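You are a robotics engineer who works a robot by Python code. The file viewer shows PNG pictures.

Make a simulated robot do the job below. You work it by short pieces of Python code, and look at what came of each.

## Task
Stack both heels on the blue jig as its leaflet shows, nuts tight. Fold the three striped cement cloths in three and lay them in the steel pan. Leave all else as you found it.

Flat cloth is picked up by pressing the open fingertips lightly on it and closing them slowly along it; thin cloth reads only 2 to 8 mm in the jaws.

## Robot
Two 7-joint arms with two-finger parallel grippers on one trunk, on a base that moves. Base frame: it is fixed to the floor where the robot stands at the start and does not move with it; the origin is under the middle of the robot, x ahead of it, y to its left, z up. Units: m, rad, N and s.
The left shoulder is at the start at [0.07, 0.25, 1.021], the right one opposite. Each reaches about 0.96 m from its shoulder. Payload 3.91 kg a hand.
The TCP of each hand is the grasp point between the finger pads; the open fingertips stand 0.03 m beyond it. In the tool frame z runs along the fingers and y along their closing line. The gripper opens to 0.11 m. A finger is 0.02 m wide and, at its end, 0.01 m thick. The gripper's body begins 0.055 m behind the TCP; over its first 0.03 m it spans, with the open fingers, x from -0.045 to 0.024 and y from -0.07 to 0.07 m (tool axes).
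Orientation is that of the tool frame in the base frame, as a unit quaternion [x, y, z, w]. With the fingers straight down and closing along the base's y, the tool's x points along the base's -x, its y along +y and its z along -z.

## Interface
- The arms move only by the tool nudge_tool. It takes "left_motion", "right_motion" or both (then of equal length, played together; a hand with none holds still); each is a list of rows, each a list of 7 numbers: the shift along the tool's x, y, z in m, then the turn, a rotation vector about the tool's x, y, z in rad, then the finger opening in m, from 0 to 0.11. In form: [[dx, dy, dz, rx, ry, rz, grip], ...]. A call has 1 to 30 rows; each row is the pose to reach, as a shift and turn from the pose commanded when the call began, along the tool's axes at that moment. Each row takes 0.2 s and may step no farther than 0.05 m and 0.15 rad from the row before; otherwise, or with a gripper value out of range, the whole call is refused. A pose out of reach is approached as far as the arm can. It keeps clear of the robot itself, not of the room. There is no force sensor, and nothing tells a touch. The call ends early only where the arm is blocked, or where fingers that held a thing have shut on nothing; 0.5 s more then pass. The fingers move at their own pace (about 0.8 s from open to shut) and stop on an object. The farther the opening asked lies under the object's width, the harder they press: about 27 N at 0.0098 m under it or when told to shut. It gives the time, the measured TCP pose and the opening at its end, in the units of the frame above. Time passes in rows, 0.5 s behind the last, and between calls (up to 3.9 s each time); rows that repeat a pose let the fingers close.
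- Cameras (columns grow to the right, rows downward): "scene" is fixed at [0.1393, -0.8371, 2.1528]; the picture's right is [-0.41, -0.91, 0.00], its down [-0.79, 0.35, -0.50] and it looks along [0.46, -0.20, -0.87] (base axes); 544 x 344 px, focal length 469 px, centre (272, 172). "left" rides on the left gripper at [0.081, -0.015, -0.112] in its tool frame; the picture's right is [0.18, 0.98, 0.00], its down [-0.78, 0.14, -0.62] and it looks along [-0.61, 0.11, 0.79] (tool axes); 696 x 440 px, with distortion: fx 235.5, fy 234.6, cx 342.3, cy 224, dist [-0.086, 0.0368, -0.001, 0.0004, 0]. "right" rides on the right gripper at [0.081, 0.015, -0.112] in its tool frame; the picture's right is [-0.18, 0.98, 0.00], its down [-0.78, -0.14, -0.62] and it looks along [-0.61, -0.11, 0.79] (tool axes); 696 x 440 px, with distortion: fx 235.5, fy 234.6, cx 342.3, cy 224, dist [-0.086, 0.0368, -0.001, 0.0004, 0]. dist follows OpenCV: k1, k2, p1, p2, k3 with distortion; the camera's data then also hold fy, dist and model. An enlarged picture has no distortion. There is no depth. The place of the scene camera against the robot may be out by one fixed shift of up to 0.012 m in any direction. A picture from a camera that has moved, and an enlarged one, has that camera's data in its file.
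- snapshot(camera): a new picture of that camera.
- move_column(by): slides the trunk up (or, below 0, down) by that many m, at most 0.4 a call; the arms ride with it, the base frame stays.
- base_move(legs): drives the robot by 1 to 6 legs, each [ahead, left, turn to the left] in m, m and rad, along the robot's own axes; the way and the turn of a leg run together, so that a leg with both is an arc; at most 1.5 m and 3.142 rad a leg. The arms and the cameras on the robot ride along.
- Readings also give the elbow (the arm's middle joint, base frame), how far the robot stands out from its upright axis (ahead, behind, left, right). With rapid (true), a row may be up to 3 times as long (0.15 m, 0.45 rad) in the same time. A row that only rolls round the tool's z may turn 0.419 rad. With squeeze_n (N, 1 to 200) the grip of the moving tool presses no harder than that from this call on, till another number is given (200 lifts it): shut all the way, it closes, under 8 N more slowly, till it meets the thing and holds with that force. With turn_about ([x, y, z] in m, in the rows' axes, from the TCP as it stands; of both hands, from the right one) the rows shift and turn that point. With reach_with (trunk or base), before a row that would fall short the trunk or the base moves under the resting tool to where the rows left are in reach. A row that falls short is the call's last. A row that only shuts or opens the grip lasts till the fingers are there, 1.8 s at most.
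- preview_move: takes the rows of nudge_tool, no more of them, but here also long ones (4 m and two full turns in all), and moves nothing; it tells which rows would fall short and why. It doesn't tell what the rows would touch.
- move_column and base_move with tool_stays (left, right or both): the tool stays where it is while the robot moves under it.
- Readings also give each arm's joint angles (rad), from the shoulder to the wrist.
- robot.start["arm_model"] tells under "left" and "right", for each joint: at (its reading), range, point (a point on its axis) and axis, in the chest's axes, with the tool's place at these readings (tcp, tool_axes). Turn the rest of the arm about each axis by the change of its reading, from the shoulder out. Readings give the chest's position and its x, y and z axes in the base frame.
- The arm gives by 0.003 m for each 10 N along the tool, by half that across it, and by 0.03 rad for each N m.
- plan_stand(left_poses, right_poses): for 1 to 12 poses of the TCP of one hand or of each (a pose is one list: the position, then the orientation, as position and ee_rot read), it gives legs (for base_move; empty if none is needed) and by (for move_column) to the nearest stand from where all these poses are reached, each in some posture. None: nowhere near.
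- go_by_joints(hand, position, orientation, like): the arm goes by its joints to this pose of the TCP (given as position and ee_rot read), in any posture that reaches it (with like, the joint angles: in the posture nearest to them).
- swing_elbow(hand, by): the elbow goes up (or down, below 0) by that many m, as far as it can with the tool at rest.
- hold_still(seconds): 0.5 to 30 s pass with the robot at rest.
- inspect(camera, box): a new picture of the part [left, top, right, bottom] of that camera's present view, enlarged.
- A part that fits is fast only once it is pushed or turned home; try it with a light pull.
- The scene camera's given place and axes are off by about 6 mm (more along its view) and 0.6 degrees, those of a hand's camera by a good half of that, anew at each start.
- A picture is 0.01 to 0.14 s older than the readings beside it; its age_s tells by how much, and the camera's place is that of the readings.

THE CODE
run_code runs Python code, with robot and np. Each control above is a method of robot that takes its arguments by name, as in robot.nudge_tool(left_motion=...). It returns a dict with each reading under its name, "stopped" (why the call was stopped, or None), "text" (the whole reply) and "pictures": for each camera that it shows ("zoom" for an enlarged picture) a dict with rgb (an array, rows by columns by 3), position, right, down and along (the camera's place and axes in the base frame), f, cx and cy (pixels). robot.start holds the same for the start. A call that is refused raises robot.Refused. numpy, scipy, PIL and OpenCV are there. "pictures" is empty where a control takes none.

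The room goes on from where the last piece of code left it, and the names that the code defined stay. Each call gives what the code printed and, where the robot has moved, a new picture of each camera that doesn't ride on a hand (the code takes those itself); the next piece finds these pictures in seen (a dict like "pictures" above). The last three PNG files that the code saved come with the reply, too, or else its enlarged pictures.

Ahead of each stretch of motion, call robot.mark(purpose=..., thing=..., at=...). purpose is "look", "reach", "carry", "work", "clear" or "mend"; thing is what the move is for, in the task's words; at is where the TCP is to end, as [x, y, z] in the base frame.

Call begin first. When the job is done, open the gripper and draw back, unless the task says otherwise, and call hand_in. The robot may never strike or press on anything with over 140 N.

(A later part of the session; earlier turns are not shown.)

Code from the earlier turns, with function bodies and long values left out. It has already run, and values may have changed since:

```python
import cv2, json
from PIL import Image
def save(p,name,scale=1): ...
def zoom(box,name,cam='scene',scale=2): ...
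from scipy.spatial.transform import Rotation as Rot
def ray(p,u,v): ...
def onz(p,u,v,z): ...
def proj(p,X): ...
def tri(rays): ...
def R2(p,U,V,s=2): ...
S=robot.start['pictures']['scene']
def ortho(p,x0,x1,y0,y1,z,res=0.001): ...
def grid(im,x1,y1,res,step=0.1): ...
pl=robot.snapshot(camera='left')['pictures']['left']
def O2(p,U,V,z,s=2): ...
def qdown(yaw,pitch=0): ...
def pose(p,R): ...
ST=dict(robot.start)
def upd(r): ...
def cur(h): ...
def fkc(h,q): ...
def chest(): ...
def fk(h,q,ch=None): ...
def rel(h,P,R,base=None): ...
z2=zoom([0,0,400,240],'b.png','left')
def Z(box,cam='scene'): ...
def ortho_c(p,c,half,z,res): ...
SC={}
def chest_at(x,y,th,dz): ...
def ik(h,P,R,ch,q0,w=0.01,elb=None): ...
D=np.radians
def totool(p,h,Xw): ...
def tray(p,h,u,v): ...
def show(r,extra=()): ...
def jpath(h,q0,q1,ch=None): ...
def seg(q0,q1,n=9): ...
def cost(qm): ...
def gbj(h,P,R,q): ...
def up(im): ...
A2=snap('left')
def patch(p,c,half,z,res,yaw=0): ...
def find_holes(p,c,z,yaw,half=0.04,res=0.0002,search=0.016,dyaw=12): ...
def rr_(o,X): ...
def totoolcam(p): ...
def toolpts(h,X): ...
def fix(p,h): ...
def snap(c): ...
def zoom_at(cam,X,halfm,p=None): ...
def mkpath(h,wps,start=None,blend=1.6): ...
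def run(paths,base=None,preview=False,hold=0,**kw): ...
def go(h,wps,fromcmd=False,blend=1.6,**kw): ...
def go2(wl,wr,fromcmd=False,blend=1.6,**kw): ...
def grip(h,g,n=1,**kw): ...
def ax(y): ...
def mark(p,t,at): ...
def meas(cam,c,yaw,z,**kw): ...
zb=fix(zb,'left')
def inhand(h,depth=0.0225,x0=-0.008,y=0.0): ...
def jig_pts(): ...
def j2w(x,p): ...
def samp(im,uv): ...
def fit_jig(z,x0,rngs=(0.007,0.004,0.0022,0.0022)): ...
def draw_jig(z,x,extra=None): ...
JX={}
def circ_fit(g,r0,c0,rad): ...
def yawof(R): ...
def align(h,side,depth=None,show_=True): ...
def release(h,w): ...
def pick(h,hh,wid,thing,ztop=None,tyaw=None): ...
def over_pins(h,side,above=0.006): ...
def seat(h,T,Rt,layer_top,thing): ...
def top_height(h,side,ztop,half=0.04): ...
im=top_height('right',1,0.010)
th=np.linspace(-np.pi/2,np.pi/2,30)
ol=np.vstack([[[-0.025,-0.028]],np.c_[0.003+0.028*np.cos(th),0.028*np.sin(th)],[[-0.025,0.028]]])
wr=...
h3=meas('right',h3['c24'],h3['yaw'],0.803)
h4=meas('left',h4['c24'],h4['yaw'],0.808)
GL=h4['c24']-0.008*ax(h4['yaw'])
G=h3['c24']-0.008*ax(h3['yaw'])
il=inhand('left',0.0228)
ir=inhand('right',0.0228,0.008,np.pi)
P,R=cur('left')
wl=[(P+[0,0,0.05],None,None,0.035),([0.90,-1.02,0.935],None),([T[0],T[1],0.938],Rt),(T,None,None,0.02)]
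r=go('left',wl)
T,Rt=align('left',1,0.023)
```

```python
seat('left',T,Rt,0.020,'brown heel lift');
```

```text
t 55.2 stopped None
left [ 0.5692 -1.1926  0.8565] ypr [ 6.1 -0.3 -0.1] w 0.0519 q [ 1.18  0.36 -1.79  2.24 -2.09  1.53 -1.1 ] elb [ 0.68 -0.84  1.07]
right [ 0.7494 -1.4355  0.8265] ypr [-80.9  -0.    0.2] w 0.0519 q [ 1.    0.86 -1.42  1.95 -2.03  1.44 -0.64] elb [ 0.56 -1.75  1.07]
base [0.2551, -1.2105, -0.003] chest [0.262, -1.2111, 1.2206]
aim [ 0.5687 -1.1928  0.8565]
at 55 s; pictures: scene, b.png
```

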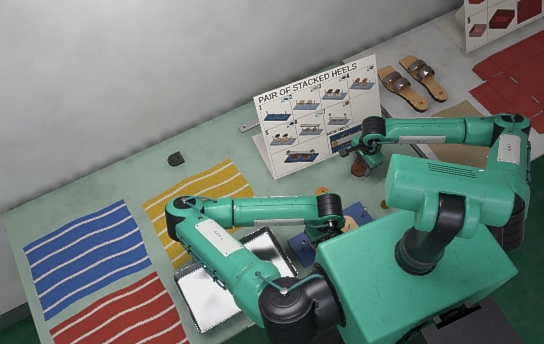

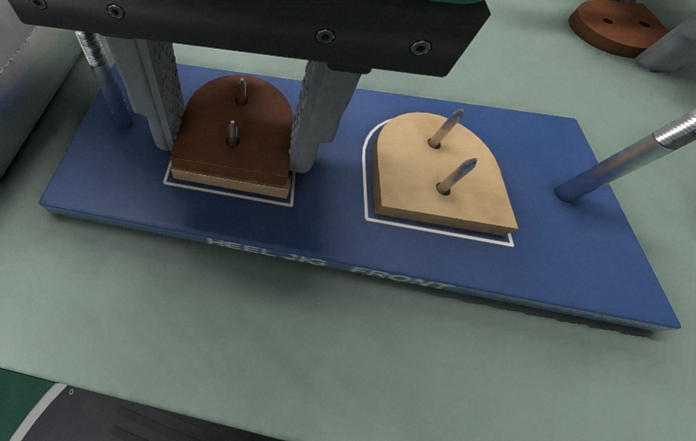

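```python
def align(h,side,depth=0.023,flip=False,show_=True,rngs=(0.005,0.003,0.0022,0.0022)):
    P,R=cur(h);ih=inhand(h,depth,0.008 if flip else -0.008,np.pi if flip else 0)
    zj=zoom_at(h,JX[h][:3],0.10);JX[h]=x=fit_jig(zj,JX[h],rngs);tgt=j2w(x,[0,0.048*side])[0]
    c=(ih['c24']+2*ih['c'])/3
    dy=(x[3]-ih['yaw']+np.pi)%(2*np.pi)-np.pi
    T=tgt+Rot.from_euler('z',dy).apply(P-c)
    print('shift',(T-P)[:2]*1000,'mm  turn',np.degrees(dy).round(2))
    if show_: Image.fromarray(np.hstack([draw_jig(zj,x)[:400],ih['vis']])).save('a.png')
    return T,qdown(yawof(R)+dy)
P,R=cur('left');mark('clear','brown heel lift',P+[0,0,0.085])
release('left',0.062)
bk=np.r_[SC['bk1'].mean(0)+[0.012,-0.002],0.808];GL=bk-0.008*ax(D(96.7));GL[2]=0.875
wl=[(P+[0,0,0.04],None,None,0.03),(P+[0.003,0.005,0.085],None),([0.95,-0.92,0.93],qdown(D(80)),0.066),(GL,qdown(D(96.7)))]
Pr,Rr=cur('right');T,Rt=over_pins('right',-1,0.007);Rt=qdown(JX['right'][3]-np.pi)
wr=[(Pr+[0,0,0.04],None,None,0.02),(Pr+[-0.02,0.005,0.105],qdown(D(-95)),None,0.03),([T[0],T[1],0.932],Rt,None,0.03),(T,None,None,0.02)]
print(go2(wl,wr,preview=True))
mark('carry','brown heel lift',T-[0,0,0.034])
r=go2(wl,wr);show(r)
T,Rt=align('right',-1,0.0225,True)
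```

```text
every row is in reach
t 60.9 stopped None
left [ 1.0442 -0.888   0.8725] ypr [96.5  0.2  0.3] w 0.0647 q [ 1.32  0.46 -1.46  0.75 -1.72  1.4  -1.17] elb [ 0.69 -0.8   1.13]
right [ 0.5742 -1.2881  0.888 ] ypr [-173.1   -0.2    0.2] w 0.0519 q [ 1.03  0.54 -1.56  2.36 -2.09  1.71  1.66] elb [ 0.63 -1.65  1.04]
base [0.2551, -1.2105, -0.003] chest [0.2628, -1.2097, 1.2205]
right c [ 0.5814 -1.2871  0.8655] yaw 6.59 L 0.02439 c24 [ 0.5825 -1.2872  0.8676] [0.0029 0.0029]
in tool [0.0084 0.     0.0204] 179.71
jig [ 0.5736 -1.2393  0.8114] 6.6 n 38 med 0.042
shift [-2.6054  0.1824] mm  turn 0.01
at 61 s; pictures: scene, a.png
```

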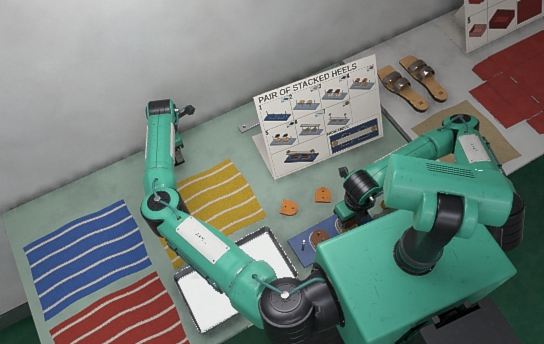

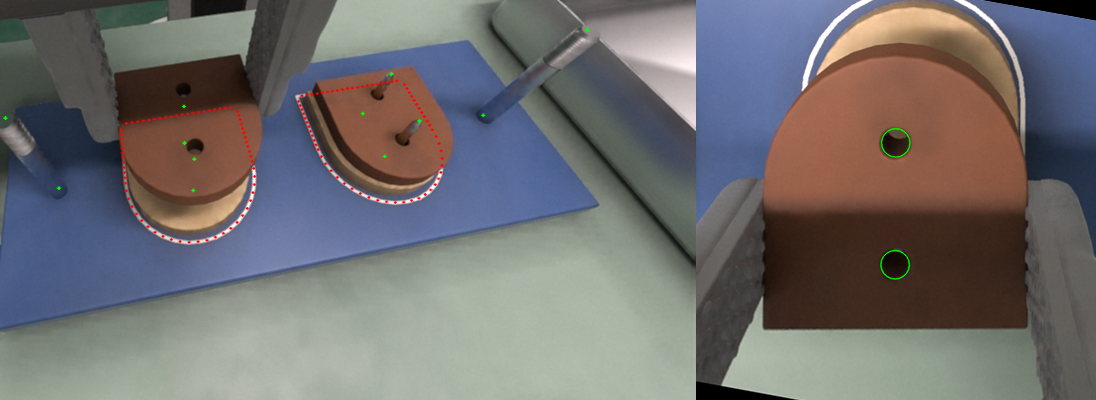

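```python
x=JX['right'];ims=[]
for l in([0,0.048,0.03],[0,0.11,0.06],[0,-0.11,0.05],[0.01,-0.048,0.025]):
    z=zoom_at('right',j2w(x,[l])[0],0.025);ims.append(draw_jig(z,x)[:440,:696])
Image.fromarray(np.vstack([np.hstack(ims[:2]),np.hstack(ims[2:])])).save('a.png')
```

```text
at 61 s; pictures: a.png
```

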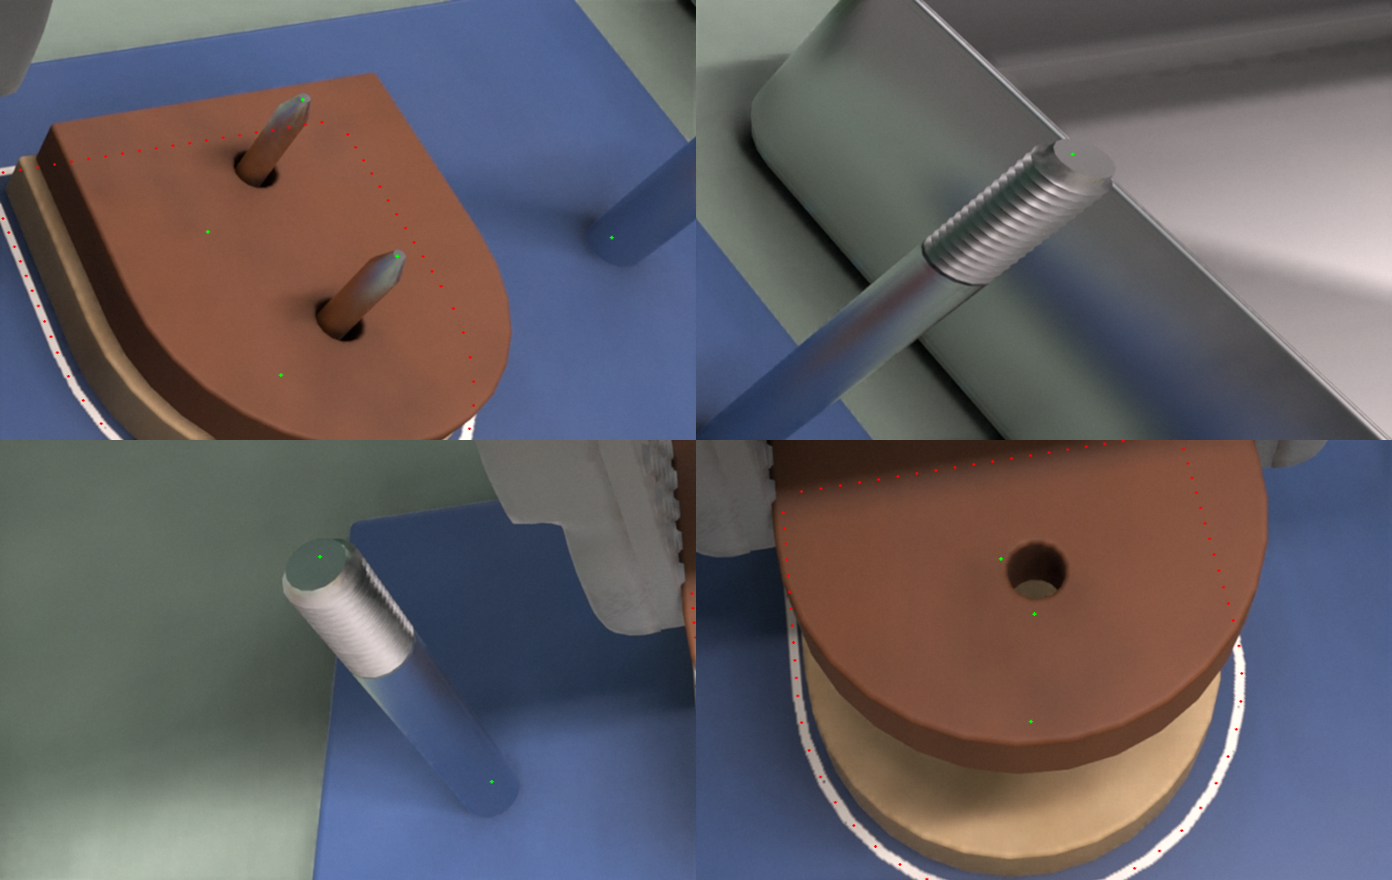

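```python
T[0]+=0.0003
seat('right',T,Rt,0.020,'brown heel lift');
```

```text
t 62.5 stopped None
left [ 1.0442 -0.8878  0.8725] ypr [96.5  0.2  0.3] w 0.0647 q [ 1.32  0.46 -1.46  0.74 -1.72  1.4  -1.17] elb [ 0.69 -0.8   1.13]
right [ 0.5715 -1.2879  0.8532] ypr [-173.5    0.3    0.1] w 0.0519 q [ 0.98  0.55 -1.61  2.33 -2.19  1.66  1.64] elb [ 0.62 -1.65  1.02]
base [0.2551, -1.2105, -0.003] chest [0.2627, -1.2095, 1.2205]
aim [ 0.5719 -1.2879  0.8535]
at 63 s; pictures: scene, b.png
```

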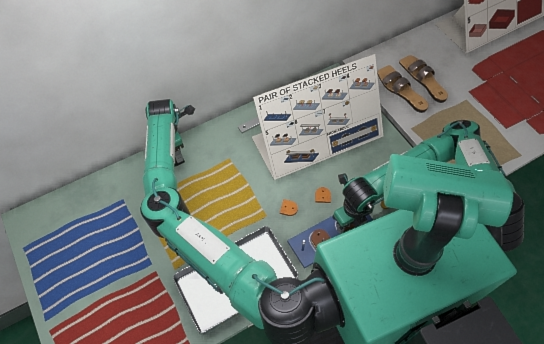

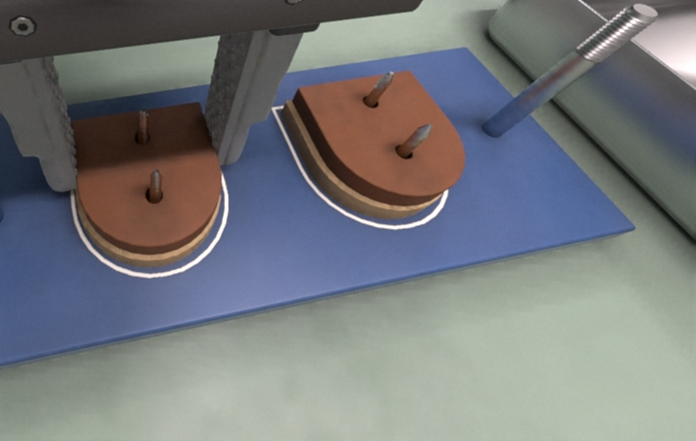

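```python
P,R=cur('right');mark('clear','brown heel lift',P+[0,0,0.075])
release('right',0.062)
c=np.r_[SC['or1'].mean(0)+[0.003,-0.001],0.803];G=c-0.008*ax(D(-129));G[2]=0.868
mark('reach','orange heel lift',G)
r=go('right',[(P+[0,0,0.03],None,None,0.03),(P+[0.003,0.002,0.07],None),([0.68,-1.18,0.922],qdown(D(-138)),0.069),(G,qdown(D(-129)))]);show(r)
h5=meas('right',c,D(-129),0.803);p=snap('right')
Image.fromarray(np.hstack([up(p['rgb'])[:400],h5['vis']])).save('a.png')
```

```text
t 65.7 stopped None
left [ 1.044  -0.8871  0.8723] ypr [96.6  0.2  0.3] w 0.0647 q [ 1.32  0.46 -1.46  0.75 -1.72  1.4  -1.16] elb [ 0.69 -0.8   1.13]
right [ 0.7179 -1.1447  0.8684] ypr [-128.9   -0.3   -0.1] w 0.0698 q [ 1.19  0.18 -1.58  1.75 -1.96  1.56  0.67] elb [ 0.69 -1.51  1.07]
base [0.2551, -1.2105, -0.003] chest [0.2634, -1.2092, 1.2198]
right c [ 0.7096 -1.1542  0.803 ] yaw -128.5 L 0.02442 c24 [ 0.7107 -1.1532  0.806 ] [0.0029 0.0029]
at 66 s; pictures: scene, a.png
```

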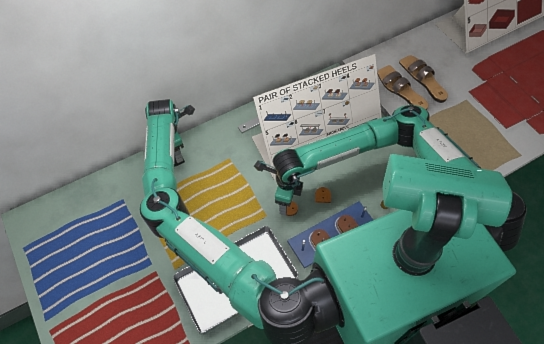

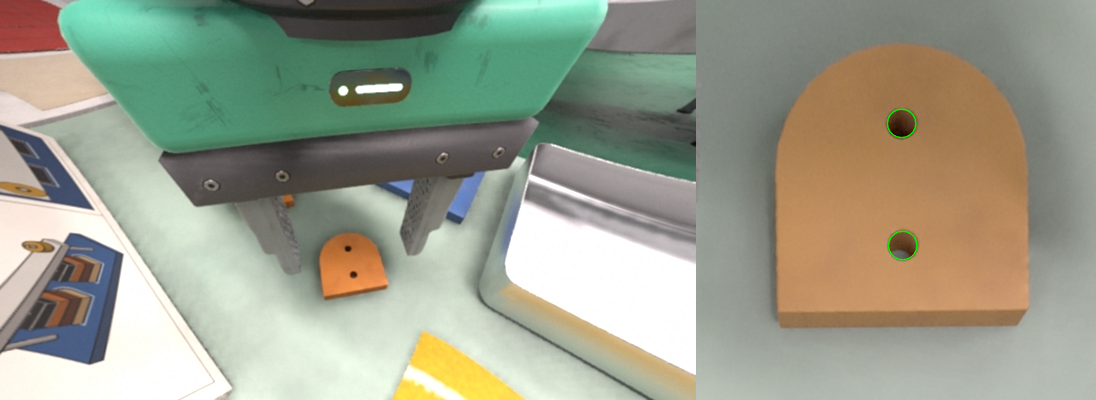

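```python
h5['c24']=(h5['c24']+2*h5['c'])/3
pick('right',h5,0.050,'orange heel lift',0.804)
assert 0.046<ST['right_width']<0.052
JX['right']=np.array([0.5768,-1.2400,0.8105,D(6.65)])
P,R=cur('right');T,Rt=over_pins('right',1)
mark('carry','orange heel lift',T-[0,0,0.023])
r=go('right',[(P+[0,0,0.05],None,None,0.035),([0.67,-1.17,0.925],qdown(D(-85))),([T[0],T[1],0.922],Rt),(T,None,None,0.02)]);show(r)
T,Rt=align('right',1,0.023)
```

```text
t 67.3 stopped None
left [ 1.044  -0.8872  0.8721] ypr [96.5  0.2  0.3] w 0.0647 q [ 1.32  0.46 -1.46  0.75 -1.72  1.4  -1.16] elb [ 0.69 -0.8   1.13]
right [ 0.7153 -1.1475  0.8273] ypr [-128.3    0.2    0.2] w 0.0488 q [ 1.14  0.18 -1.63  1.72 -2.02  1.5   0.65] elb [ 0.69 -1.52  1.05]
base [0.2551, -1.2105, -0.003] chest [0.2633, -1.2091, 1.2199]
t 72.2 stopped None
left [ 1.044  -0.8873  0.8722] ypr [96.5  0.2  0.3] w 0.0647 q [ 1.32  0.46 -1.46  0.75 -1.72  1.4  -1.16] elb [ 0.69 -0.8   1.13]
right [ 0.5634 -1.1935  0.8859] ypr [6.4 0.4 0.3] w 0.0488 q [ 1.36  0.22 -1.85  2.21 -1.93  1.44 -1.21] elb [ 0.71 -1.53  1.13]
base [0.2551, -1.2105, -0.003] chest [0.263, -1.2092, 1.2189]
right c [ 0.5705 -1.1925  0.8628] yaw 6.4 L 0.02422 c24 [ 0.5698 -1.1924  0.8641] [0.0029 0.0029]
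in tool [-0.0066  0.0002  0.0218] -0.03
jig [ 0.577  -1.2415  0.8096] 6.79 n 44 med 0.015
shift [ 1.0895 -1.4218] mm  turn 0.39
at 72 s; pictures: scene, a.png
```

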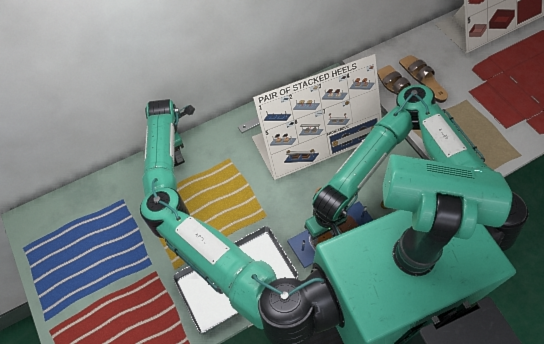

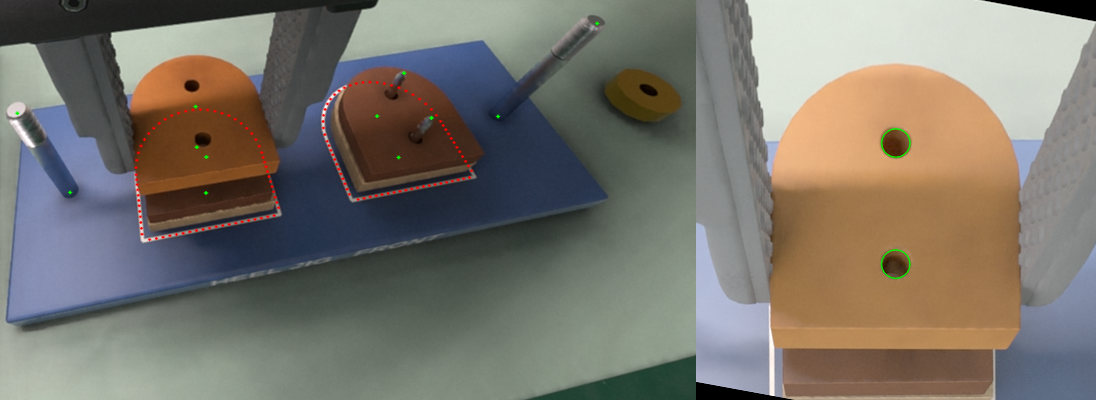

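```python
seat('right',T,Rt,0.030,'orange heel lift');
```

```text
t 73.4 stopped None
left [ 1.0441 -0.8872  0.8722] ypr [96.5  0.2  0.3] w 0.0647 q [ 1.32  0.46 -1.46  0.75 -1.72  1.4  -1.16] elb [ 0.69 -0.8   1.13]
right [ 0.5637 -1.1949  0.8628] ypr [ 6.9 -0.5  0.1] w 0.0488 q [ 1.33  0.21 -1.89  2.19 -2.    1.42 -1.22] elb [ 0.71 -1.53  1.12]
base [0.2551, -1.2105, -0.003] chest [0.2631, -1.2092, 1.2189]
aim [ 0.5645 -1.1949  0.8626]
at 73 s; pictures: scene, b.png
```

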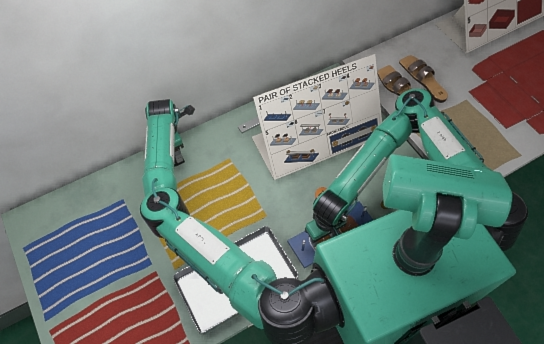

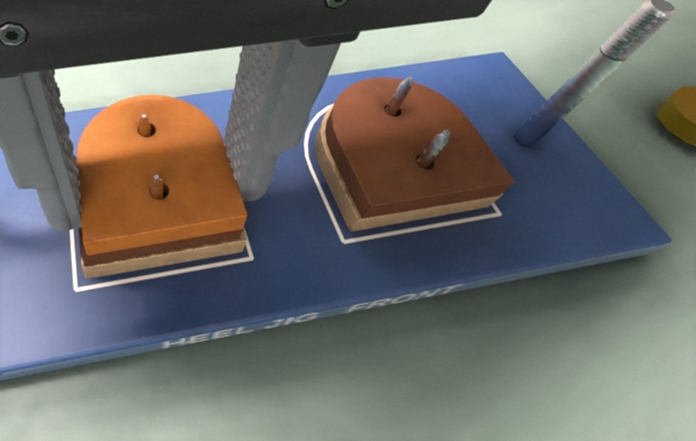

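```python
P,R=cur('right');mark('clear','orange heel lift',P+[0,0,0.06])
release('right',0.059)
c=np.r_[SC['or2'].mean(0)+[0.005,-0.001],0.8035];G=c-0.008*ax(D(-26));G[2]=0.868
mark('reach','orange heel lift',G)
r=go('right',[(P+[0,0,0.025],None,None,0.03),(P+[0.003,-0.002,0.055],None),([0.68,-1.255,0.915],qdown(D(-22)),0.069),(G,qdown(D(-26)))]);show(r)
h6=meas('right',c,D(-26),0.8035);p=snap('right')
Image.fromarray(np.hstack([up(p['rgb'])[:400],h6['vis']])).save('a.png')
```

```text
t 76.2 stopped None
left [ 1.0441 -0.8875  0.8727] ypr [96.6  0.2  0.3] w 0.0647 q [ 1.32  0.46 -1.46  0.75 -1.72  1.4  -1.16] elb [ 0.69 -0.8   1.13]
right [ 0.7042 -1.269   0.8681] ypr [-26.1   0.1  -0.2] w 0.069 q [ 1.35  0.48 -1.78  2.   -1.88  1.38 -1.12] elb [ 0.68 -1.63  1.14]
base [0.2551, -1.2105, -0.003] chest [0.2632, -1.2097, 1.2204]
right c [ 0.7104 -1.2746  0.8035] yaw -25.66 L 0.02418 c24 [ 0.7099 -1.2742  0.8048] [0.0029 0.0029]
at 76 s; pictures: scene, a.png
```

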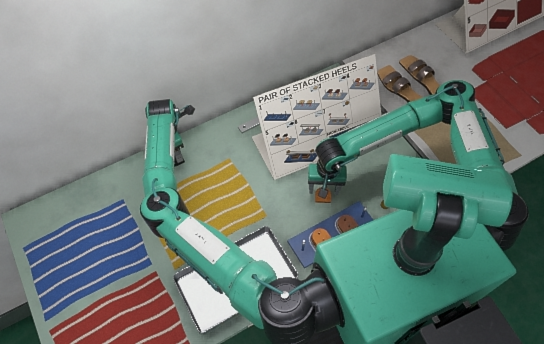

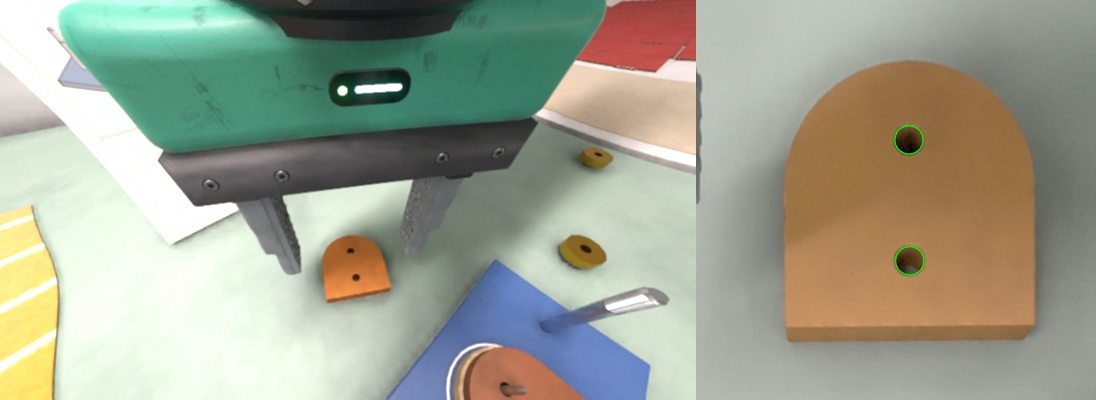

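```python
h6['c24']=(h6['c24']+2*h6['c'])/3
pick('right',h6,0.050,'orange heel lift',0.8037)
assert 0.046<ST['right_width']<0.052
JX['right']=np.array([0.5765,-1.2400,0.8103,D(6.65)])
P,R=cur('right');T,Rt=over_pins('right',-1)
mark('carry','orange heel lift',T-[0,0,0.023])
r=go('right',[(P+[0,0,0.04],None,None,0.035),([0.67,-1.275,0.915],qdown(D(-12))),([T[0],T[1],0.915],Rt),(T,None,None,0.02)]);show(r)
T,Rt=align('right',-1,0.023)
```

```text
t 77.8 stopped None
left [ 1.044  -0.8876  0.8723] ypr [96.5  0.2  0.3] w 0.0647 q [ 1.32  0.46 -1.46  0.75 -1.72  1.4  -1.17] elb [ 0.69 -0.8   1.13]
right [ 0.7032 -1.2715  0.8268] ypr [-25.5   0.2  -0.1] w 0.0491 q [ 1.29  0.48 -1.82  1.96 -1.95  1.33 -1.14] elb [ 0.67 -1.63  1.12]
base [0.2551, -1.2106, -0.003] chest [0.263, -1.2098, 1.2203]
t 80.0 stopped None
left [ 1.0442 -0.888   0.8725] ypr [96.5  0.2  0.3] w 0.0647 q [ 1.32  0.46 -1.46  0.75 -1.72  1.4  -1.17] elb [ 0.69 -0.8   1.13]
right [ 0.5733 -1.288   0.885 ] ypr [ 6.5 -0.3 -0.1] w 0.0488 q [ 1.37  0.49 -1.89  2.37 -2.    1.42 -1.32] elb [ 0.68 -1.64  1.14]
base [0.2551, -1.2105, -0.003] chest [0.2629, -1.2099, 1.2199]
right c [ 0.5807 -1.2872  0.862 ] yaw 6.62 L 0.02436 c24 [ 0.5794 -1.2872  0.864 ] [0.0029 0.0029]
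in tool [-0.006   0.0002  0.0211] 0.08
jig [ 0.5759 -1.2408  0.81  ] 6.77 n 22 med 0.054
shift [ 1.3231 -1.2455] mm  turn 0.15
at 80 s; pictures: scene, a.png
```

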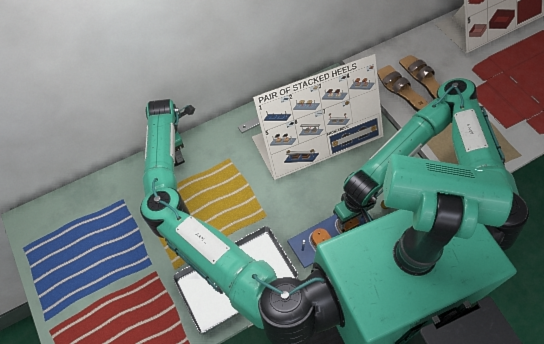

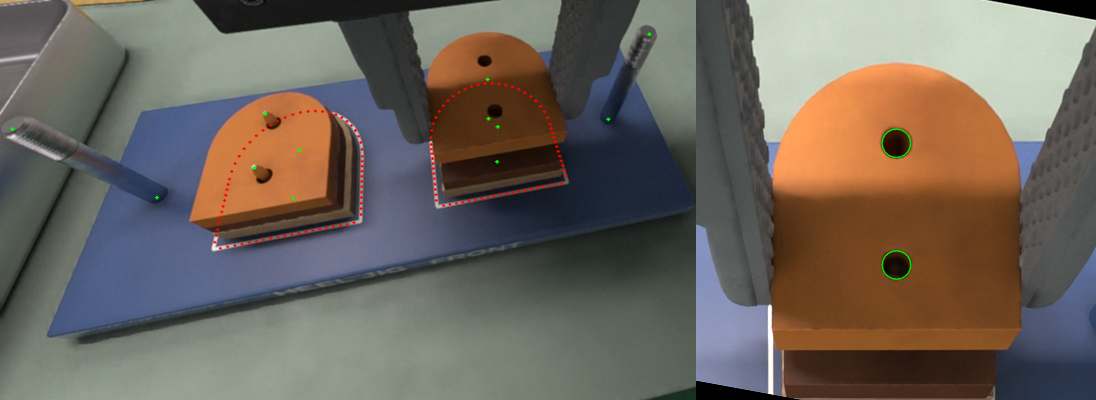

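```python
seat('right',T,Rt,0.030,'orange heel lift');
h7=meas('left',bk,D(96.7),0.808);Image.fromarray(np.hstack([up(snap('left')['rgb'])[:400],h7['vis']])).save('a.png')
```

```text
t 81.1 stopped None
left [ 1.0443 -0.8878  0.8724] ypr [96.5  0.2  0.3] w 0.0647 q [ 1.32  0.46 -1.46  0.75 -1.72  1.4  -1.17] elb [ 0.69 -0.8   1.13]
right [ 0.5751 -1.2888  0.8624] ypr [7.  0.2 0.2] w 0.0488 q [ 1.34  0.5  -1.92  2.33 -2.05  1.39 -1.36] elb [ 0.67 -1.64  1.13]
base [0.2551, -1.2105, -0.003] chest [0.263, -1.2097, 1.2199]
aim [ 0.5746 -1.2892  0.8627]
left c [ 1.0408 -0.8784  0.808 ] yaw 96.94 L 0.02424 c24 [ 1.0411 -0.8793  0.8098] [0.0029 0.0029]
at 81 s; pictures: scene, b.png, a.png
```

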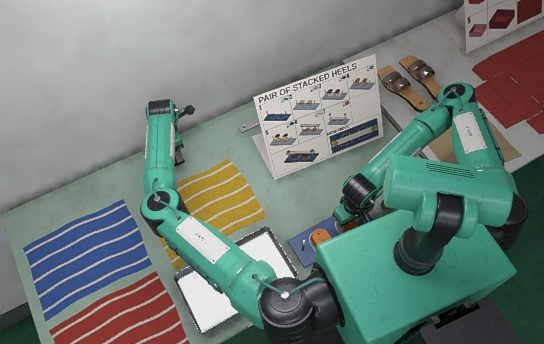

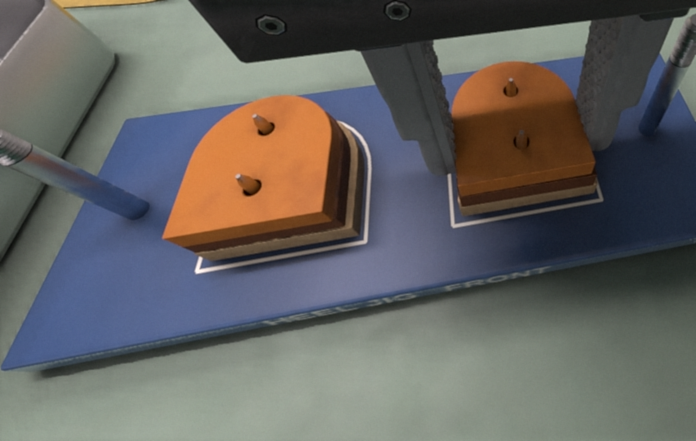

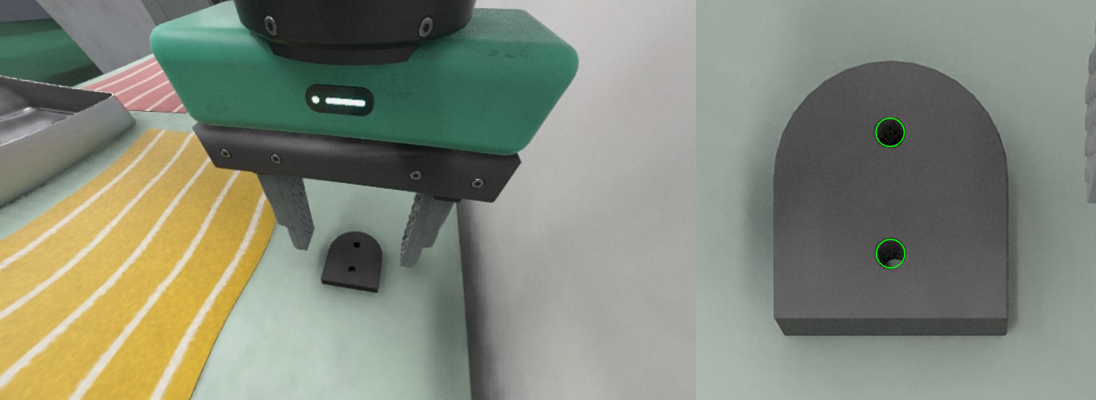

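```python
P,R=cur('right');mark('clear','orange heel lift',[0.72,-1.50,0.99])
release('right',0.059)
h7['c24']=(h7['c24']+2*h7['c'])/3
GL=h7['c24']-0.008*ax(h7['yaw']);GL[2]=0.8085+0.0228
wl=[(GL+[0,0,0.02],qdown(h7['yaw']),0.061,0.015),(GL,None,0.059,0.010)]
wr=[(P+[0,0,0.025],None,None,0.03),(P+[0.003,-0.002,0.06],None),([0.72,-1.50,0.99],qdown(D(-102)),0.068)]
mark('reach','black heel lift',GL)
r=go2(wl,wr);r=grip('left',0.031);show(r)
assert 0.043<ST['left_width']<0.049
P,R=cur('left');T,Rt=over_pins('left',-1,0.007)
mark('carry','black heel lift',T-[0,0,0.014])
wl=[(P+[0,0,0.05],None,None,0.035),([0.90,-0.96,0.935],qdown(D(70))),([T[0],T[1],0.935],Rt),(T,None,None,0.02)]
r=go('left',wl);show(r)
T,Rt=align('left',-1,0.023)
```

```text
t 87.2 stopped None
left [ 1.0422 -0.8871  0.8316] ypr [97.1  0.   0. ] w 0.0441 q [ 1.27  0.44 -1.47  0.69 -1.73  1.34 -1.18] elb [ 0.68 -0.81  1.11]
right [ 0.7188 -1.5003  0.9906] ypr [-102.     0.     0.3] w 0.0679 q [ 1.52  1.12 -1.62  2.19 -1.65  1.5  -0.3 ] elb [ 0.52 -1.81  1.21]
base [0.2551, -1.2105, -0.003] chest [0.2628, -1.211, 1.22]
t 91.4 stopped None
left [ 0.5767 -1.2876  0.889 ] ypr [6.  0.1 0.1] w 0.0441 q [ 1.26  0.1  -1.73  2.07 -1.94  1.56 -1.04] elb [ 0.71 -0.94  1.09]
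right [ 0.7188 -1.5013  0.9903] ypr [-102.     0.2    0.3] w 0.0679 q [ 1.55  1.12 -1.66  2.18 -1.64  1.49 -0.3 ] elb [ 0.52 -1.81  1.21]
base [0.2551, -1.2105, -0.003] chest [0.2619, -1.2121, 1.2182]
left c [ 0.5846 -1.2864  0.866 ] yaw 5.67 L 0.02394 c24 [ 0.5848 -1.2864  0.8657] [0.0029 0.0029]
in tool [-0.0083  0.0003  0.0233] -0.29
jig [ 0.5827 -1.2392  0.8123] 5.81 n 27 med 0.015
shift [ 2.8706 -0.5902] mm  turn 0.14
at 91 s; pictures: scene, a.png
```

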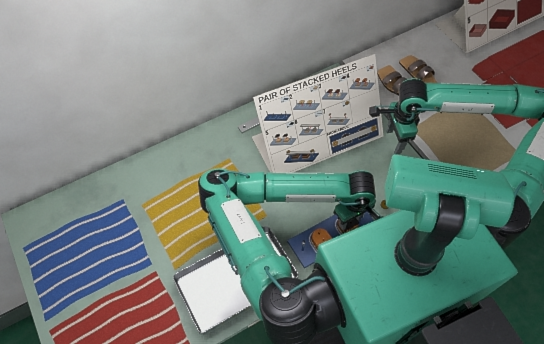

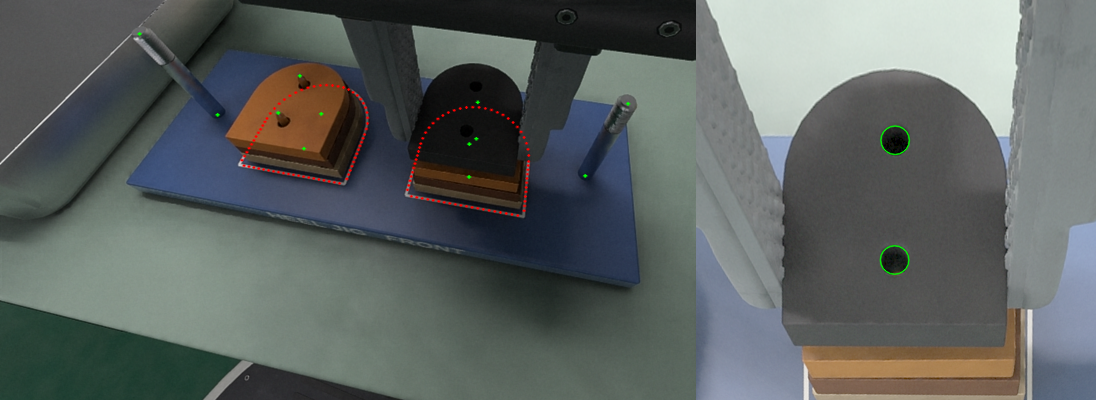

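```python
mark('carry','black heel lift',T+[0,0,0.040])
r=go('left',[(T+[0,0,0.0505],Rt,None,0.003),(T+[0,0,0.0402],None,None,0.006)],blend=1.2);show(r);print(T+[0,0,0.0402])
z=zoom_at('left',JX['left'][:3]+[0,-0.03,0.03],0.06);Image.fromarray((255*(up(z['rgb'])/255.)**0.7).astype(np.uint8)).save('b.png')
ih=inhand('left',0.023);Image.fromarray(ih['vis']).save('a.png')
```

```text
t 93.5 stopped None
left [ 0.5803 -1.2877  0.8756] ypr [ 6.  -0.1 -0.1] w 0.0441 q [ 1.24  0.11 -1.75  2.05 -1.96  1.54 -1.06] elb [ 0.71 -0.94  1.09]
right [ 0.7185 -1.5013  0.9904] ypr [-102.     0.2    0.3] w 0.0679 q [ 1.55  1.12 -1.66  2.18 -1.64  1.49 -0.3 ] elb [ 0.52 -1.81  1.21]
base [0.2551, -1.2105, -0.003] chest [0.2615, -1.2121, 1.2182]
[ 0.5796 -1.2882  0.8756]
left c [ 0.5882 -1.2865  0.8526] yaw 5.72 L 0.02409 c24 [ 0.5878 -1.2866  0.8532] [0.0029 0.0029]
in tool [-0.0076  0.0004  0.0225] -0.24
at 93 s; pictures: scene, b.png, a.png
```

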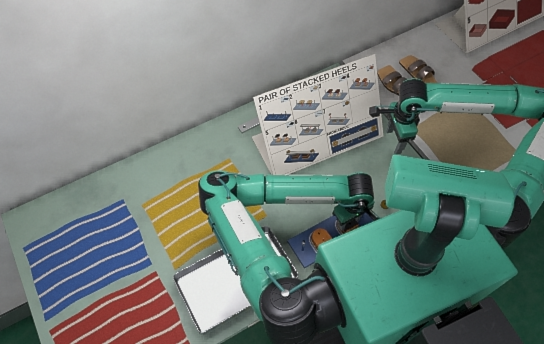

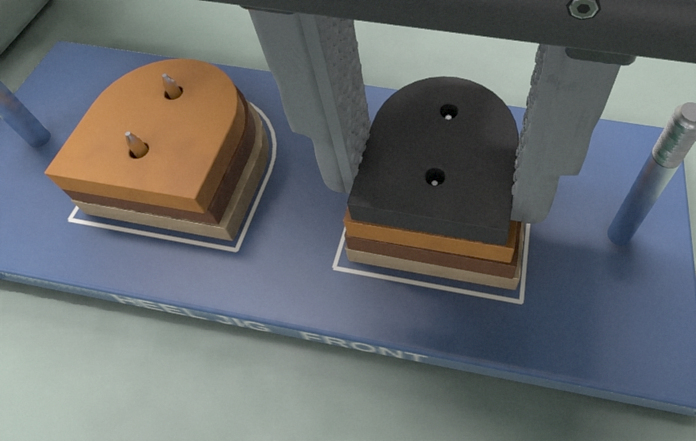

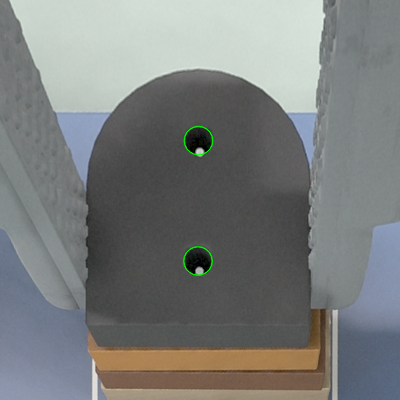

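```python
print('skirting foot',[onz(pl,u/1.5,v/1.5,0)[:2] for u,v in [(250,277),(500,290),(750,303),(930,310)]])
print('A2',[onz(fix(A2,'left') if 'fixed' not in A2 else A2,696-1-u,440-1-v,0)[:2] for u,v in [(120,246),(270,256),(400,264)]])
print('z2',O2(z2,560,678,0),O2(z2,1380,722,0))
def O2u(p,U,V,z): 
    H,W=p['rgb'].shape[:2];return onz(p,W-1-((U+.5)/2-.5),H-1-((V+.5)/2-.5),z)
for n,uv,z in [('edge1',(10,133),.798),('edge2',(1090,335),.798),('base corner',(257,568),.80),('strut corner',(511,655),.80),('strut r',(1220,760),.80),('hole L',(231,407),.806),('hole R',(778,458),.806),('bar c1',(172,357),.806),('bar c2',(187,452),.806),('bar c3',(833,502),.806),('bar c4',(795,424),.806),('bk h1',(1010,451),.808),('bk h2',(1024,506),.808),('bk c1',(950,397),.808),('bk c2',(1053,452),.808)]:
    print(n,O2u(zb,*uv,z))
print('chest top',[onz(S,*uv,1.33) for uv in [(317,244),(357,328),(517,272)]],[onz(S,*uv,1.37) for uv in [(317,244),(357,328),(517,272)]])
def segdist(a,b,c,d):
    t=np.linspace(0,1,40)[:,None];A=a+(b-a)*t;B=c+(d-c)*t;return np.min(np.linalg.norm(A[:,None]-B[None],axis=2))
LT=(np.array([0.982,-1.152,1.055]),np.array([0.982,-1.572,1.055]));LL=(np.array([0.83,-1.152,0.795]),LT[0]);LR=(np.array([0.83,-1.572,0.795]),LT[1])
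def clear(pts): return min(segdist(a,b,*e) for a,b in((pts[3],pts[5]),(pts[1],pts[3])) for e in(LT,LL,LR))
for st in [(0.47,-1.21,0.1,0.35),(0.48,-1.23,0.1,0.4),(0.48,-1.21,0.1,0.45)]:
    ch=chest_at(*st);print(st)
    for h,P,y in (('right',[1.11,-1.487,0.827],-102),('left',[1.08,-1.255,0.827],98)):
        for ez in (None,1.25,1.3,1.35):
            q,e,pts,m=ik(h,P,qdown(D(y)),ch,np.array([1.3,0.6,-1.6,1.2,-1.8,1.2,-1.0]),elb=ez);print(h,ez,q.round(2),round(e,4),round(m,2),pts[3].round(2),round(clear(pts),3))
```

```text
skirting foot [array([ 1.1438, -0.9067]), array([ 1.0511, -0.0227]), array([0.9409, 0.9121]), array([0.8478, 1.6391])]
A2 [array([0.8787, 1.5738]), array([0.9931, 0.5397]), array([ 1.0783, -0.2535])]
z2 [ 1.1494 -0.9098  0.    ] [1.0127 0.3291 0.    ]
edge1 [ 1.1561 -1.0713  0.798 ]
edge2 [ 1.2086 -1.5983  0.798 ]
base corner [ 1.0236 -1.155   0.8   ]
strut corner [ 1.0134 -1.2385  0.8   ]
strut r [ 1.0261 -1.533   0.8   ]
hole L [ 1.0688 -1.1463  0.806 ]
hole R [ 1.0988 -1.3664  0.806 ]
bar c1 [ 1.0809 -1.1267  0.806 ]
bar c2 [ 1.0511 -1.1307  0.806 ]
bar c3 [ 1.0866 -1.3853  0.806 ]
bar c4 [ 1.1148 -1.381   0.806 ]
bk h1 [ 1.1265 -1.488   0.808 ]
bk h2 [ 1.1034 -1.4808  0.808 ]
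bk c1 [ 1.1446 -1.4681  0.808 ]
bk c2 [ 1.1314 -1.5131  0.808 ]
chest top [array([ 0.3981, -1.0446,  1.33  ]), array([ 0.2351, -1.0382,  1.33  ]), array([ 0.2029, -1.3496,  1.33  ])] [array([ 0.3855, -1.0345,  1.37  ]), array([ 0.2304, -1.0284,  1.37  ]), array([ 0.1998, -1.3247,  1.37  ])]
(0.47, -1.21, 0.1, 0.35)
right None [ 1.03  0.73 -1.65  1.23 -1.83  1.03 -0.67] 0.0 0.91 [ 0.86 -1.67  1.21] 0.047
right 1.25 [ 1.19  0.7  -1.94  1.23 -1.67  0.9  -0.64] 0.0 0.62 [ 0.88 -1.66  1.25] 0.064
right 1.3 [ 1.38  0.6  -2.33  1.23 -1.41  0.71 -0.65] 0.0 0.24 [ 0.91 -1.63  1.3 ] 0.083
right 1.35 [ 1.47  0.52 -2.55  1.23 -1.2   0.59 -0.7 ] 0.0001 0.02 [ 0.93 -1.6   1.32] 0.091
left None [ 1.03 -0.16 -1.7   0.74 -1.92  1.17 -0.53] 0.0 0.24 [ 0.86 -1.    1.17] 0.024
left 1.25 [ 1.26 -0.27 -2.35  0.74 -1.23  0.89 -0.52] 0.0 0.13 [ 0.88 -1.04  1.24] 0.049
left 1.3 [ 1.32 -0.33 -2.55  0.74 -0.99  0.82 -0.57] 0.0001 0.02 [ 0.89 -1.06  1.26] 0.053
left 1.35 [ 1.32 -0.33 -2.55  0.74 -0.99  0.82 -0.57] 0.0003 0.02 [ 0.89 -1.06  1.26] 0.053
(0.48, -1.23, 0.1, 0.4)
right None [ 0.96  0.64 -1.66  1.13 -1.86  0.97 -0.66] 0.0 0.91 [ 0.87 -1.67  1.23] 0.056
right 1.25 [ 1.04  0.63 -1.81  1.13 -1.77  0.9  -0.64] 0.0 0.76 [ 0.88 -1.66  1.25] 0.064
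right 1.3 [ 1.23  0.56 -2.21  1.13 -1.5   0.71 -0.62] 0.0 0.35 [ 0.92 -1.64  1.3 ] 0.084
right 1.35 [ 1.36  0.44 -2.55  1.13 -1.18  0.54 -0.69] 0.0 0.02 [ 0.94 -1.59  1.33] 0.095
left None [ 0.96 -0.16 -1.71  0.65 -1.94  1.09 -0.59] 0.0 0.24 [ 0.85 -1.02  1.2 ] 0.03
left 1.25 [ 1.12 -0.23 -2.23  0.65 -1.41  0.9  -0.56] 0.0 0.17 [ 0.88 -1.04  1.24] 0.048
left 1.3 [ 1.2  -0.31 -2.55  0.65 -1.04  0.79 -0.61] 0.0001 0.02 [ 0.88 -1.07  1.27] 0.054
left 1.35 [ 1.2  -0.31 -2.55  0.65 -1.04  0.79 -0.61] 0.0003 0.02 [ 0.88 -1.07  1.27] 0.054
(0.48, -1.21, 0.1, 0.45)
right None [ 0.89  0.58 -1.64  0.95 -1.82  0.89 -0.78] 0.0 0.91 [ 0.86 -1.63  1.25] 0.061
right 1.25 [ 0.87  0.58 -1.6   0.95 -1.85  0.9  -0.79] 0.0 0.91 [ 0.86 -1.63  1.25] 0.059
right 1.3 [ 1.08  0.53 -2.08  0.95 -1.5   0.71 -0.76] 0.0 0.48 [ 0.9  -1.61  1.3 ] 0.079
right 1.35 [ 1.23  0.4  -2.55  0.95 -1.03  0.52 -0.87] 0.0 0.02 [ 0.93 -1.56  1.33] 0.093
left None [ 0.85 -0.38 -1.58  0.19 -2.    0.97 -0.82] 0.0065 0.02 [ 0.81 -1.09  1.23] 0.031
left 1.25 [ 0.85 -0.38 -1.61  0.19 -1.98  0.97 -0.82] 0.0065 0.02 [ 0.81 -1.09  1.23] 0.031
left 1.3 [ 0.86 -0.38 -1.67  0.19 -1.91  0.97 -0.82] 0.0065 0.02 [ 0.81 -1.09  1.23] 0.032
left 1.35 [ 0.87 -0.38 -1.74  0.19 -1.84  0.96 -0.81] 0.0065 0.02 [ 0.82 -1.09  1.23] 0.032
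at 93 s; pictures: none, as the robot has not moved
```

```python
def lean(yaw,a): return qdown(yaw)*Rot.from_euler('y',a)
print(lean(D(98),D(30)).apply([0,0,1]))
for st in [(0.47,-1.21,0.0,0.35),(0.48,-1.21,0.0,0.4)]:
    ch=chest_at(*st);print(st)
    for h,P,R in (('right',[1.11,-1.487,0.827],qdown(D(-106))),('right',[1.11,-1.487,0.90],qdown(D(-106))),('right',[1.1,-1.487,1.11],qdown(D(-106))),('left',[1.08,-1.25,0.83],lean(D(98),D(30))),('left',[1.08,-1.25,0.83],lean(D(98),D(22)))):
        for ez in (None,1.25,1.3):
            q,e,pts,m=ik(h,P,R,ch,np.array([1.3,0.6,-1.6,1.2,-1.8,1.2,-1.0]),elb=ez);print(h,ez,q.round(2),round(e,4),round(m,2),pts[3].round(2),round(clear(pts),3))
```

```text
[ 0.0696 -0.4951 -0.866 ]
(0.47, -1.21, 0.0, 0.35)
right None [ 1.05  0.58 -1.64  1.13 -1.84  1.07 -0.66] 0.0 0.92 [ 0.84 -1.66  1.2 ] 0.04
right 1.25 [ 1.23  0.54 -2.01  1.13 -1.59  0.9  -0.63] 0.0 0.56 [ 0.87 -1.65  1.25] 0.061
right 1.3 [ 1.4   0.44 -2.39  1.13 -1.28  0.71 -0.67] 0.0 0.18 [ 0.9  -1.61  1.29] 0.079
right None [ 1.15  0.67 -1.64  1.3  -1.82  1.17 -0.59] 0.0 0.83 [ 0.84 -1.69  1.24] 0.092
right 1.25 [ 1.19  0.66 -1.72  1.3  -1.77  1.14 -0.58] 0.0 0.85 [ 0.84 -1.69  1.25] 0.096
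right 1.3 [ 1.37  0.62 -2.03  1.3  -1.58  0.97 -0.56] 0.0 0.53 [ 0.87 -1.68  1.3 ] 0.11
right None [ 1.44  0.81 -1.56  1.6  -1.66  1.48 -0.5 ] 0.0 0.52 [ 0.83 -1.73  1.33] 0.258
right 1.25 [ 1.13  0.76 -1.11  1.6  -1.88  1.72 -0.55] 0.0 0.29 [ 0.82 -1.72  1.25] 0.224
right 1.3 [ 1.31  0.8  -1.38  1.6  -1.75  1.58 -0.51] 0.0 0.43 [ 0.82 -1.73  1.3 ] 0.246
left None [ 0.92  0.23 -1.51  1.1  -1.78  0.77 -0.67] 0.0 0.63 [ 0.85 -0.89  1.13] 0.073
left 1.25 [ 1.27  0.12 -2.23  1.1  -1.04  0.38 -0.79] 0.0 0.34 [ 0.92 -0.93  1.24] 0.07
left 1.3 [ 1.38  0.01 -2.49  1.1  -0.43  0.27 -1.17] 0.0001 0.07 [ 0.93 -0.96  1.28] 0.067
left None [ 0.96  0.19 -1.56  1.08 -1.86  0.88 -0.56] 0.0 0.59 [ 0.87 -0.9   1.14] 0.057
left 1.25 [ 1.28  0.09 -2.2   1.08 -1.28  0.52 -0.56] 0.0 0.36 [ 0.92 -0.94  1.25] 0.06
left 1.3 [ 1.4  -0.03 -2.51  1.08 -0.78  0.36 -0.78] 0.0 0.06 [ 0.93 -0.98  1.29] 0.061
(0.48, -1.21, 0.0, 0.4)
right None [ 0.98  0.53 -1.65  1.02 -1.85  0.99 -0.7 ] 0.0 0.92 [ 0.84 -1.64  1.22] 0.049
right 1.25 [ 1.08  0.51 -1.87  1.02 -1.7   0.9  -0.67] 0.0 0.7 [ 0.86 -1.64  1.25] 0.06
right 1.3 [ 1.25  0.43 -2.28  1.02 -1.36  0.71 -0.69] 0.0 0.28 [ 0.9  -1.61  1.29] 0.079
right None [ 1.08  0.63 -1.65  1.23 -1.85  1.1  -0.61] 0.0 0.91 [ 0.84 -1.68  1.26] 0.099
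right 1.25 [ 1.03  0.63 -1.56  1.23 -1.9   1.14 -0.62] 0.0 0.87 [ 0.84 -1.68  1.25] 0.095
right 1.3 [ 1.22  0.61 -1.9   1.23 -1.7   0.98 -0.58] 0.0 0.66 [ 0.87 -1.67  1.3 ] 0.11
right None [ 1.36  0.81 -1.59  1.6  -1.72  1.41 -0.49] 0.0 0.6 [ 0.83 -1.74  1.36] 0.265
right 1.25 [ 0.95  0.73 -0.98  1.6  -2.02  1.72 -0.58] 0.0 0.28 [ 0.81 -1.71  1.25] 0.224
right 1.3 [ 1.13  0.79 -1.24  1.6  -1.88  1.58 -0.53] 0.0 0.42 [ 0.82 -1.73  1.3 ] 0.246
left None [ 0.85  0.18 -1.51  0.98 -1.75  0.71 -0.77] 0.0 0.58 [ 0.85 -0.91  1.16] 0.067
left 1.25 [ 1.14  0.11 -2.15  0.98 -1.1   0.4  -0.86] 0.0 0.42 [ 0.91 -0.93  1.24] 0.068
left 1.3 [ 1.25  0.01 -2.45  0.98 -0.48  0.28 -1.2 ] 0.0001 0.11 [ 0.92 -0.97  1.28] 0.065
left None [ 0.89  0.14 -1.57  0.96 -1.85  0.81 -0.63] 0.0 0.54 [ 0.86 -0.92  1.17] 0.052
left 1.25 [ 1.14  0.07 -2.12  0.96 -1.35  0.53 -0.62] 0.0 0.45 [ 0.91 -0.95  1.25] 0.058
left 1.3 [ 1.27 -0.04 -2.47  0.96 -0.84  0.37 -0.81] 0.0 0.1 [ 0.93 -0.99  1.29] 0.06
at 93 s; pictures: none, as the robot has not moved
```

```python
P,R=cur('left');mark('clear','black heel lift',[0.80,-1.02,0.92])
release('left',0.056)
RB=lean(D(97.7),D(32))
wl=[(P+[0,0,0.02],None,None,0.025),(P+[0.003,0.002,0.06],None),([0.66,-1.17,0.945],lean(D(45),D(12))),([0.80,-1.02,0.92],RB,0.05)]
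r=go('left',wl);show(r)
mark('reach','black heel lift behind the leaflet',[0.945,-1.5,1.17])
r=upd(robot.move_column(by=0.18));show(r)
r=upd(robot.base_move(legs=[[0.225,0.0,0.0]]));show(r)
Image.fromarray(np.hstack([up(snap('left')['rgb']),up(snap('right')['rgb'])])).save('b.png')
```

```text
t 98.3 stopped None
left [ 0.8004 -1.0208  0.9199] ypr [97.4 31.8 -0.2] w 0.0503 q [ 1.03  0.98 -1.26  1.92 -1.59  1.07 -0.62] elb [ 0.54 -0.64  1.1 ]
right [ 0.7187 -1.5     0.9907] ypr [-101.9    0.     0.3] w 0.0679 q [ 1.55  1.12 -1.66  2.18 -1.64  1.49 -0.3 ] elb [ 0.52 -1.81  1.21]
base [0.2551, -1.2105, -0.003] chest [0.2617, -1.2103, 1.218]
t 101.0 stopped None
left [ 0.8011 -1.0208  1.0992] ypr [97.4 31.7 -0.1] w 0.0503 q [ 1.03  0.97 -1.26  1.92 -1.59  1.06 -0.62] elb [ 0.54 -0.64  1.28]
right [ 0.7198 -1.5003  1.17  ] ypr [-101.9    0.     0.3] w 0.0679 q [ 1.53  1.12 -1.65  2.18 -1.65  1.49 -0.3 ] elb [ 0.52 -1.81  1.39]
base [0.2551, -1.2105, -0.003] chest [0.2627, -1.2103, 1.401]
t 103.6 stopped None
left [ 1.0229 -1.0243  1.1003] ypr [97.3 31.8 -0.2] w 0.0503 q [ 1.03  0.97 -1.26  1.92 -1.59  1.06 -0.62] elb [ 0.77 -0.64  1.28]
right [ 0.9404 -1.5029  1.1702] ypr [-102.1    0.1    0.2] w 0.0679 q [ 1.53  1.12 -1.65  2.18 -1.65  1.49 -0.3 ] elb [ 0.74 -1.82  1.39]
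base [0.4768, -1.2083, -0.007] chest [0.4851, -1.212, 1.4007]
at 104 s; pictures: scene, b.png
```

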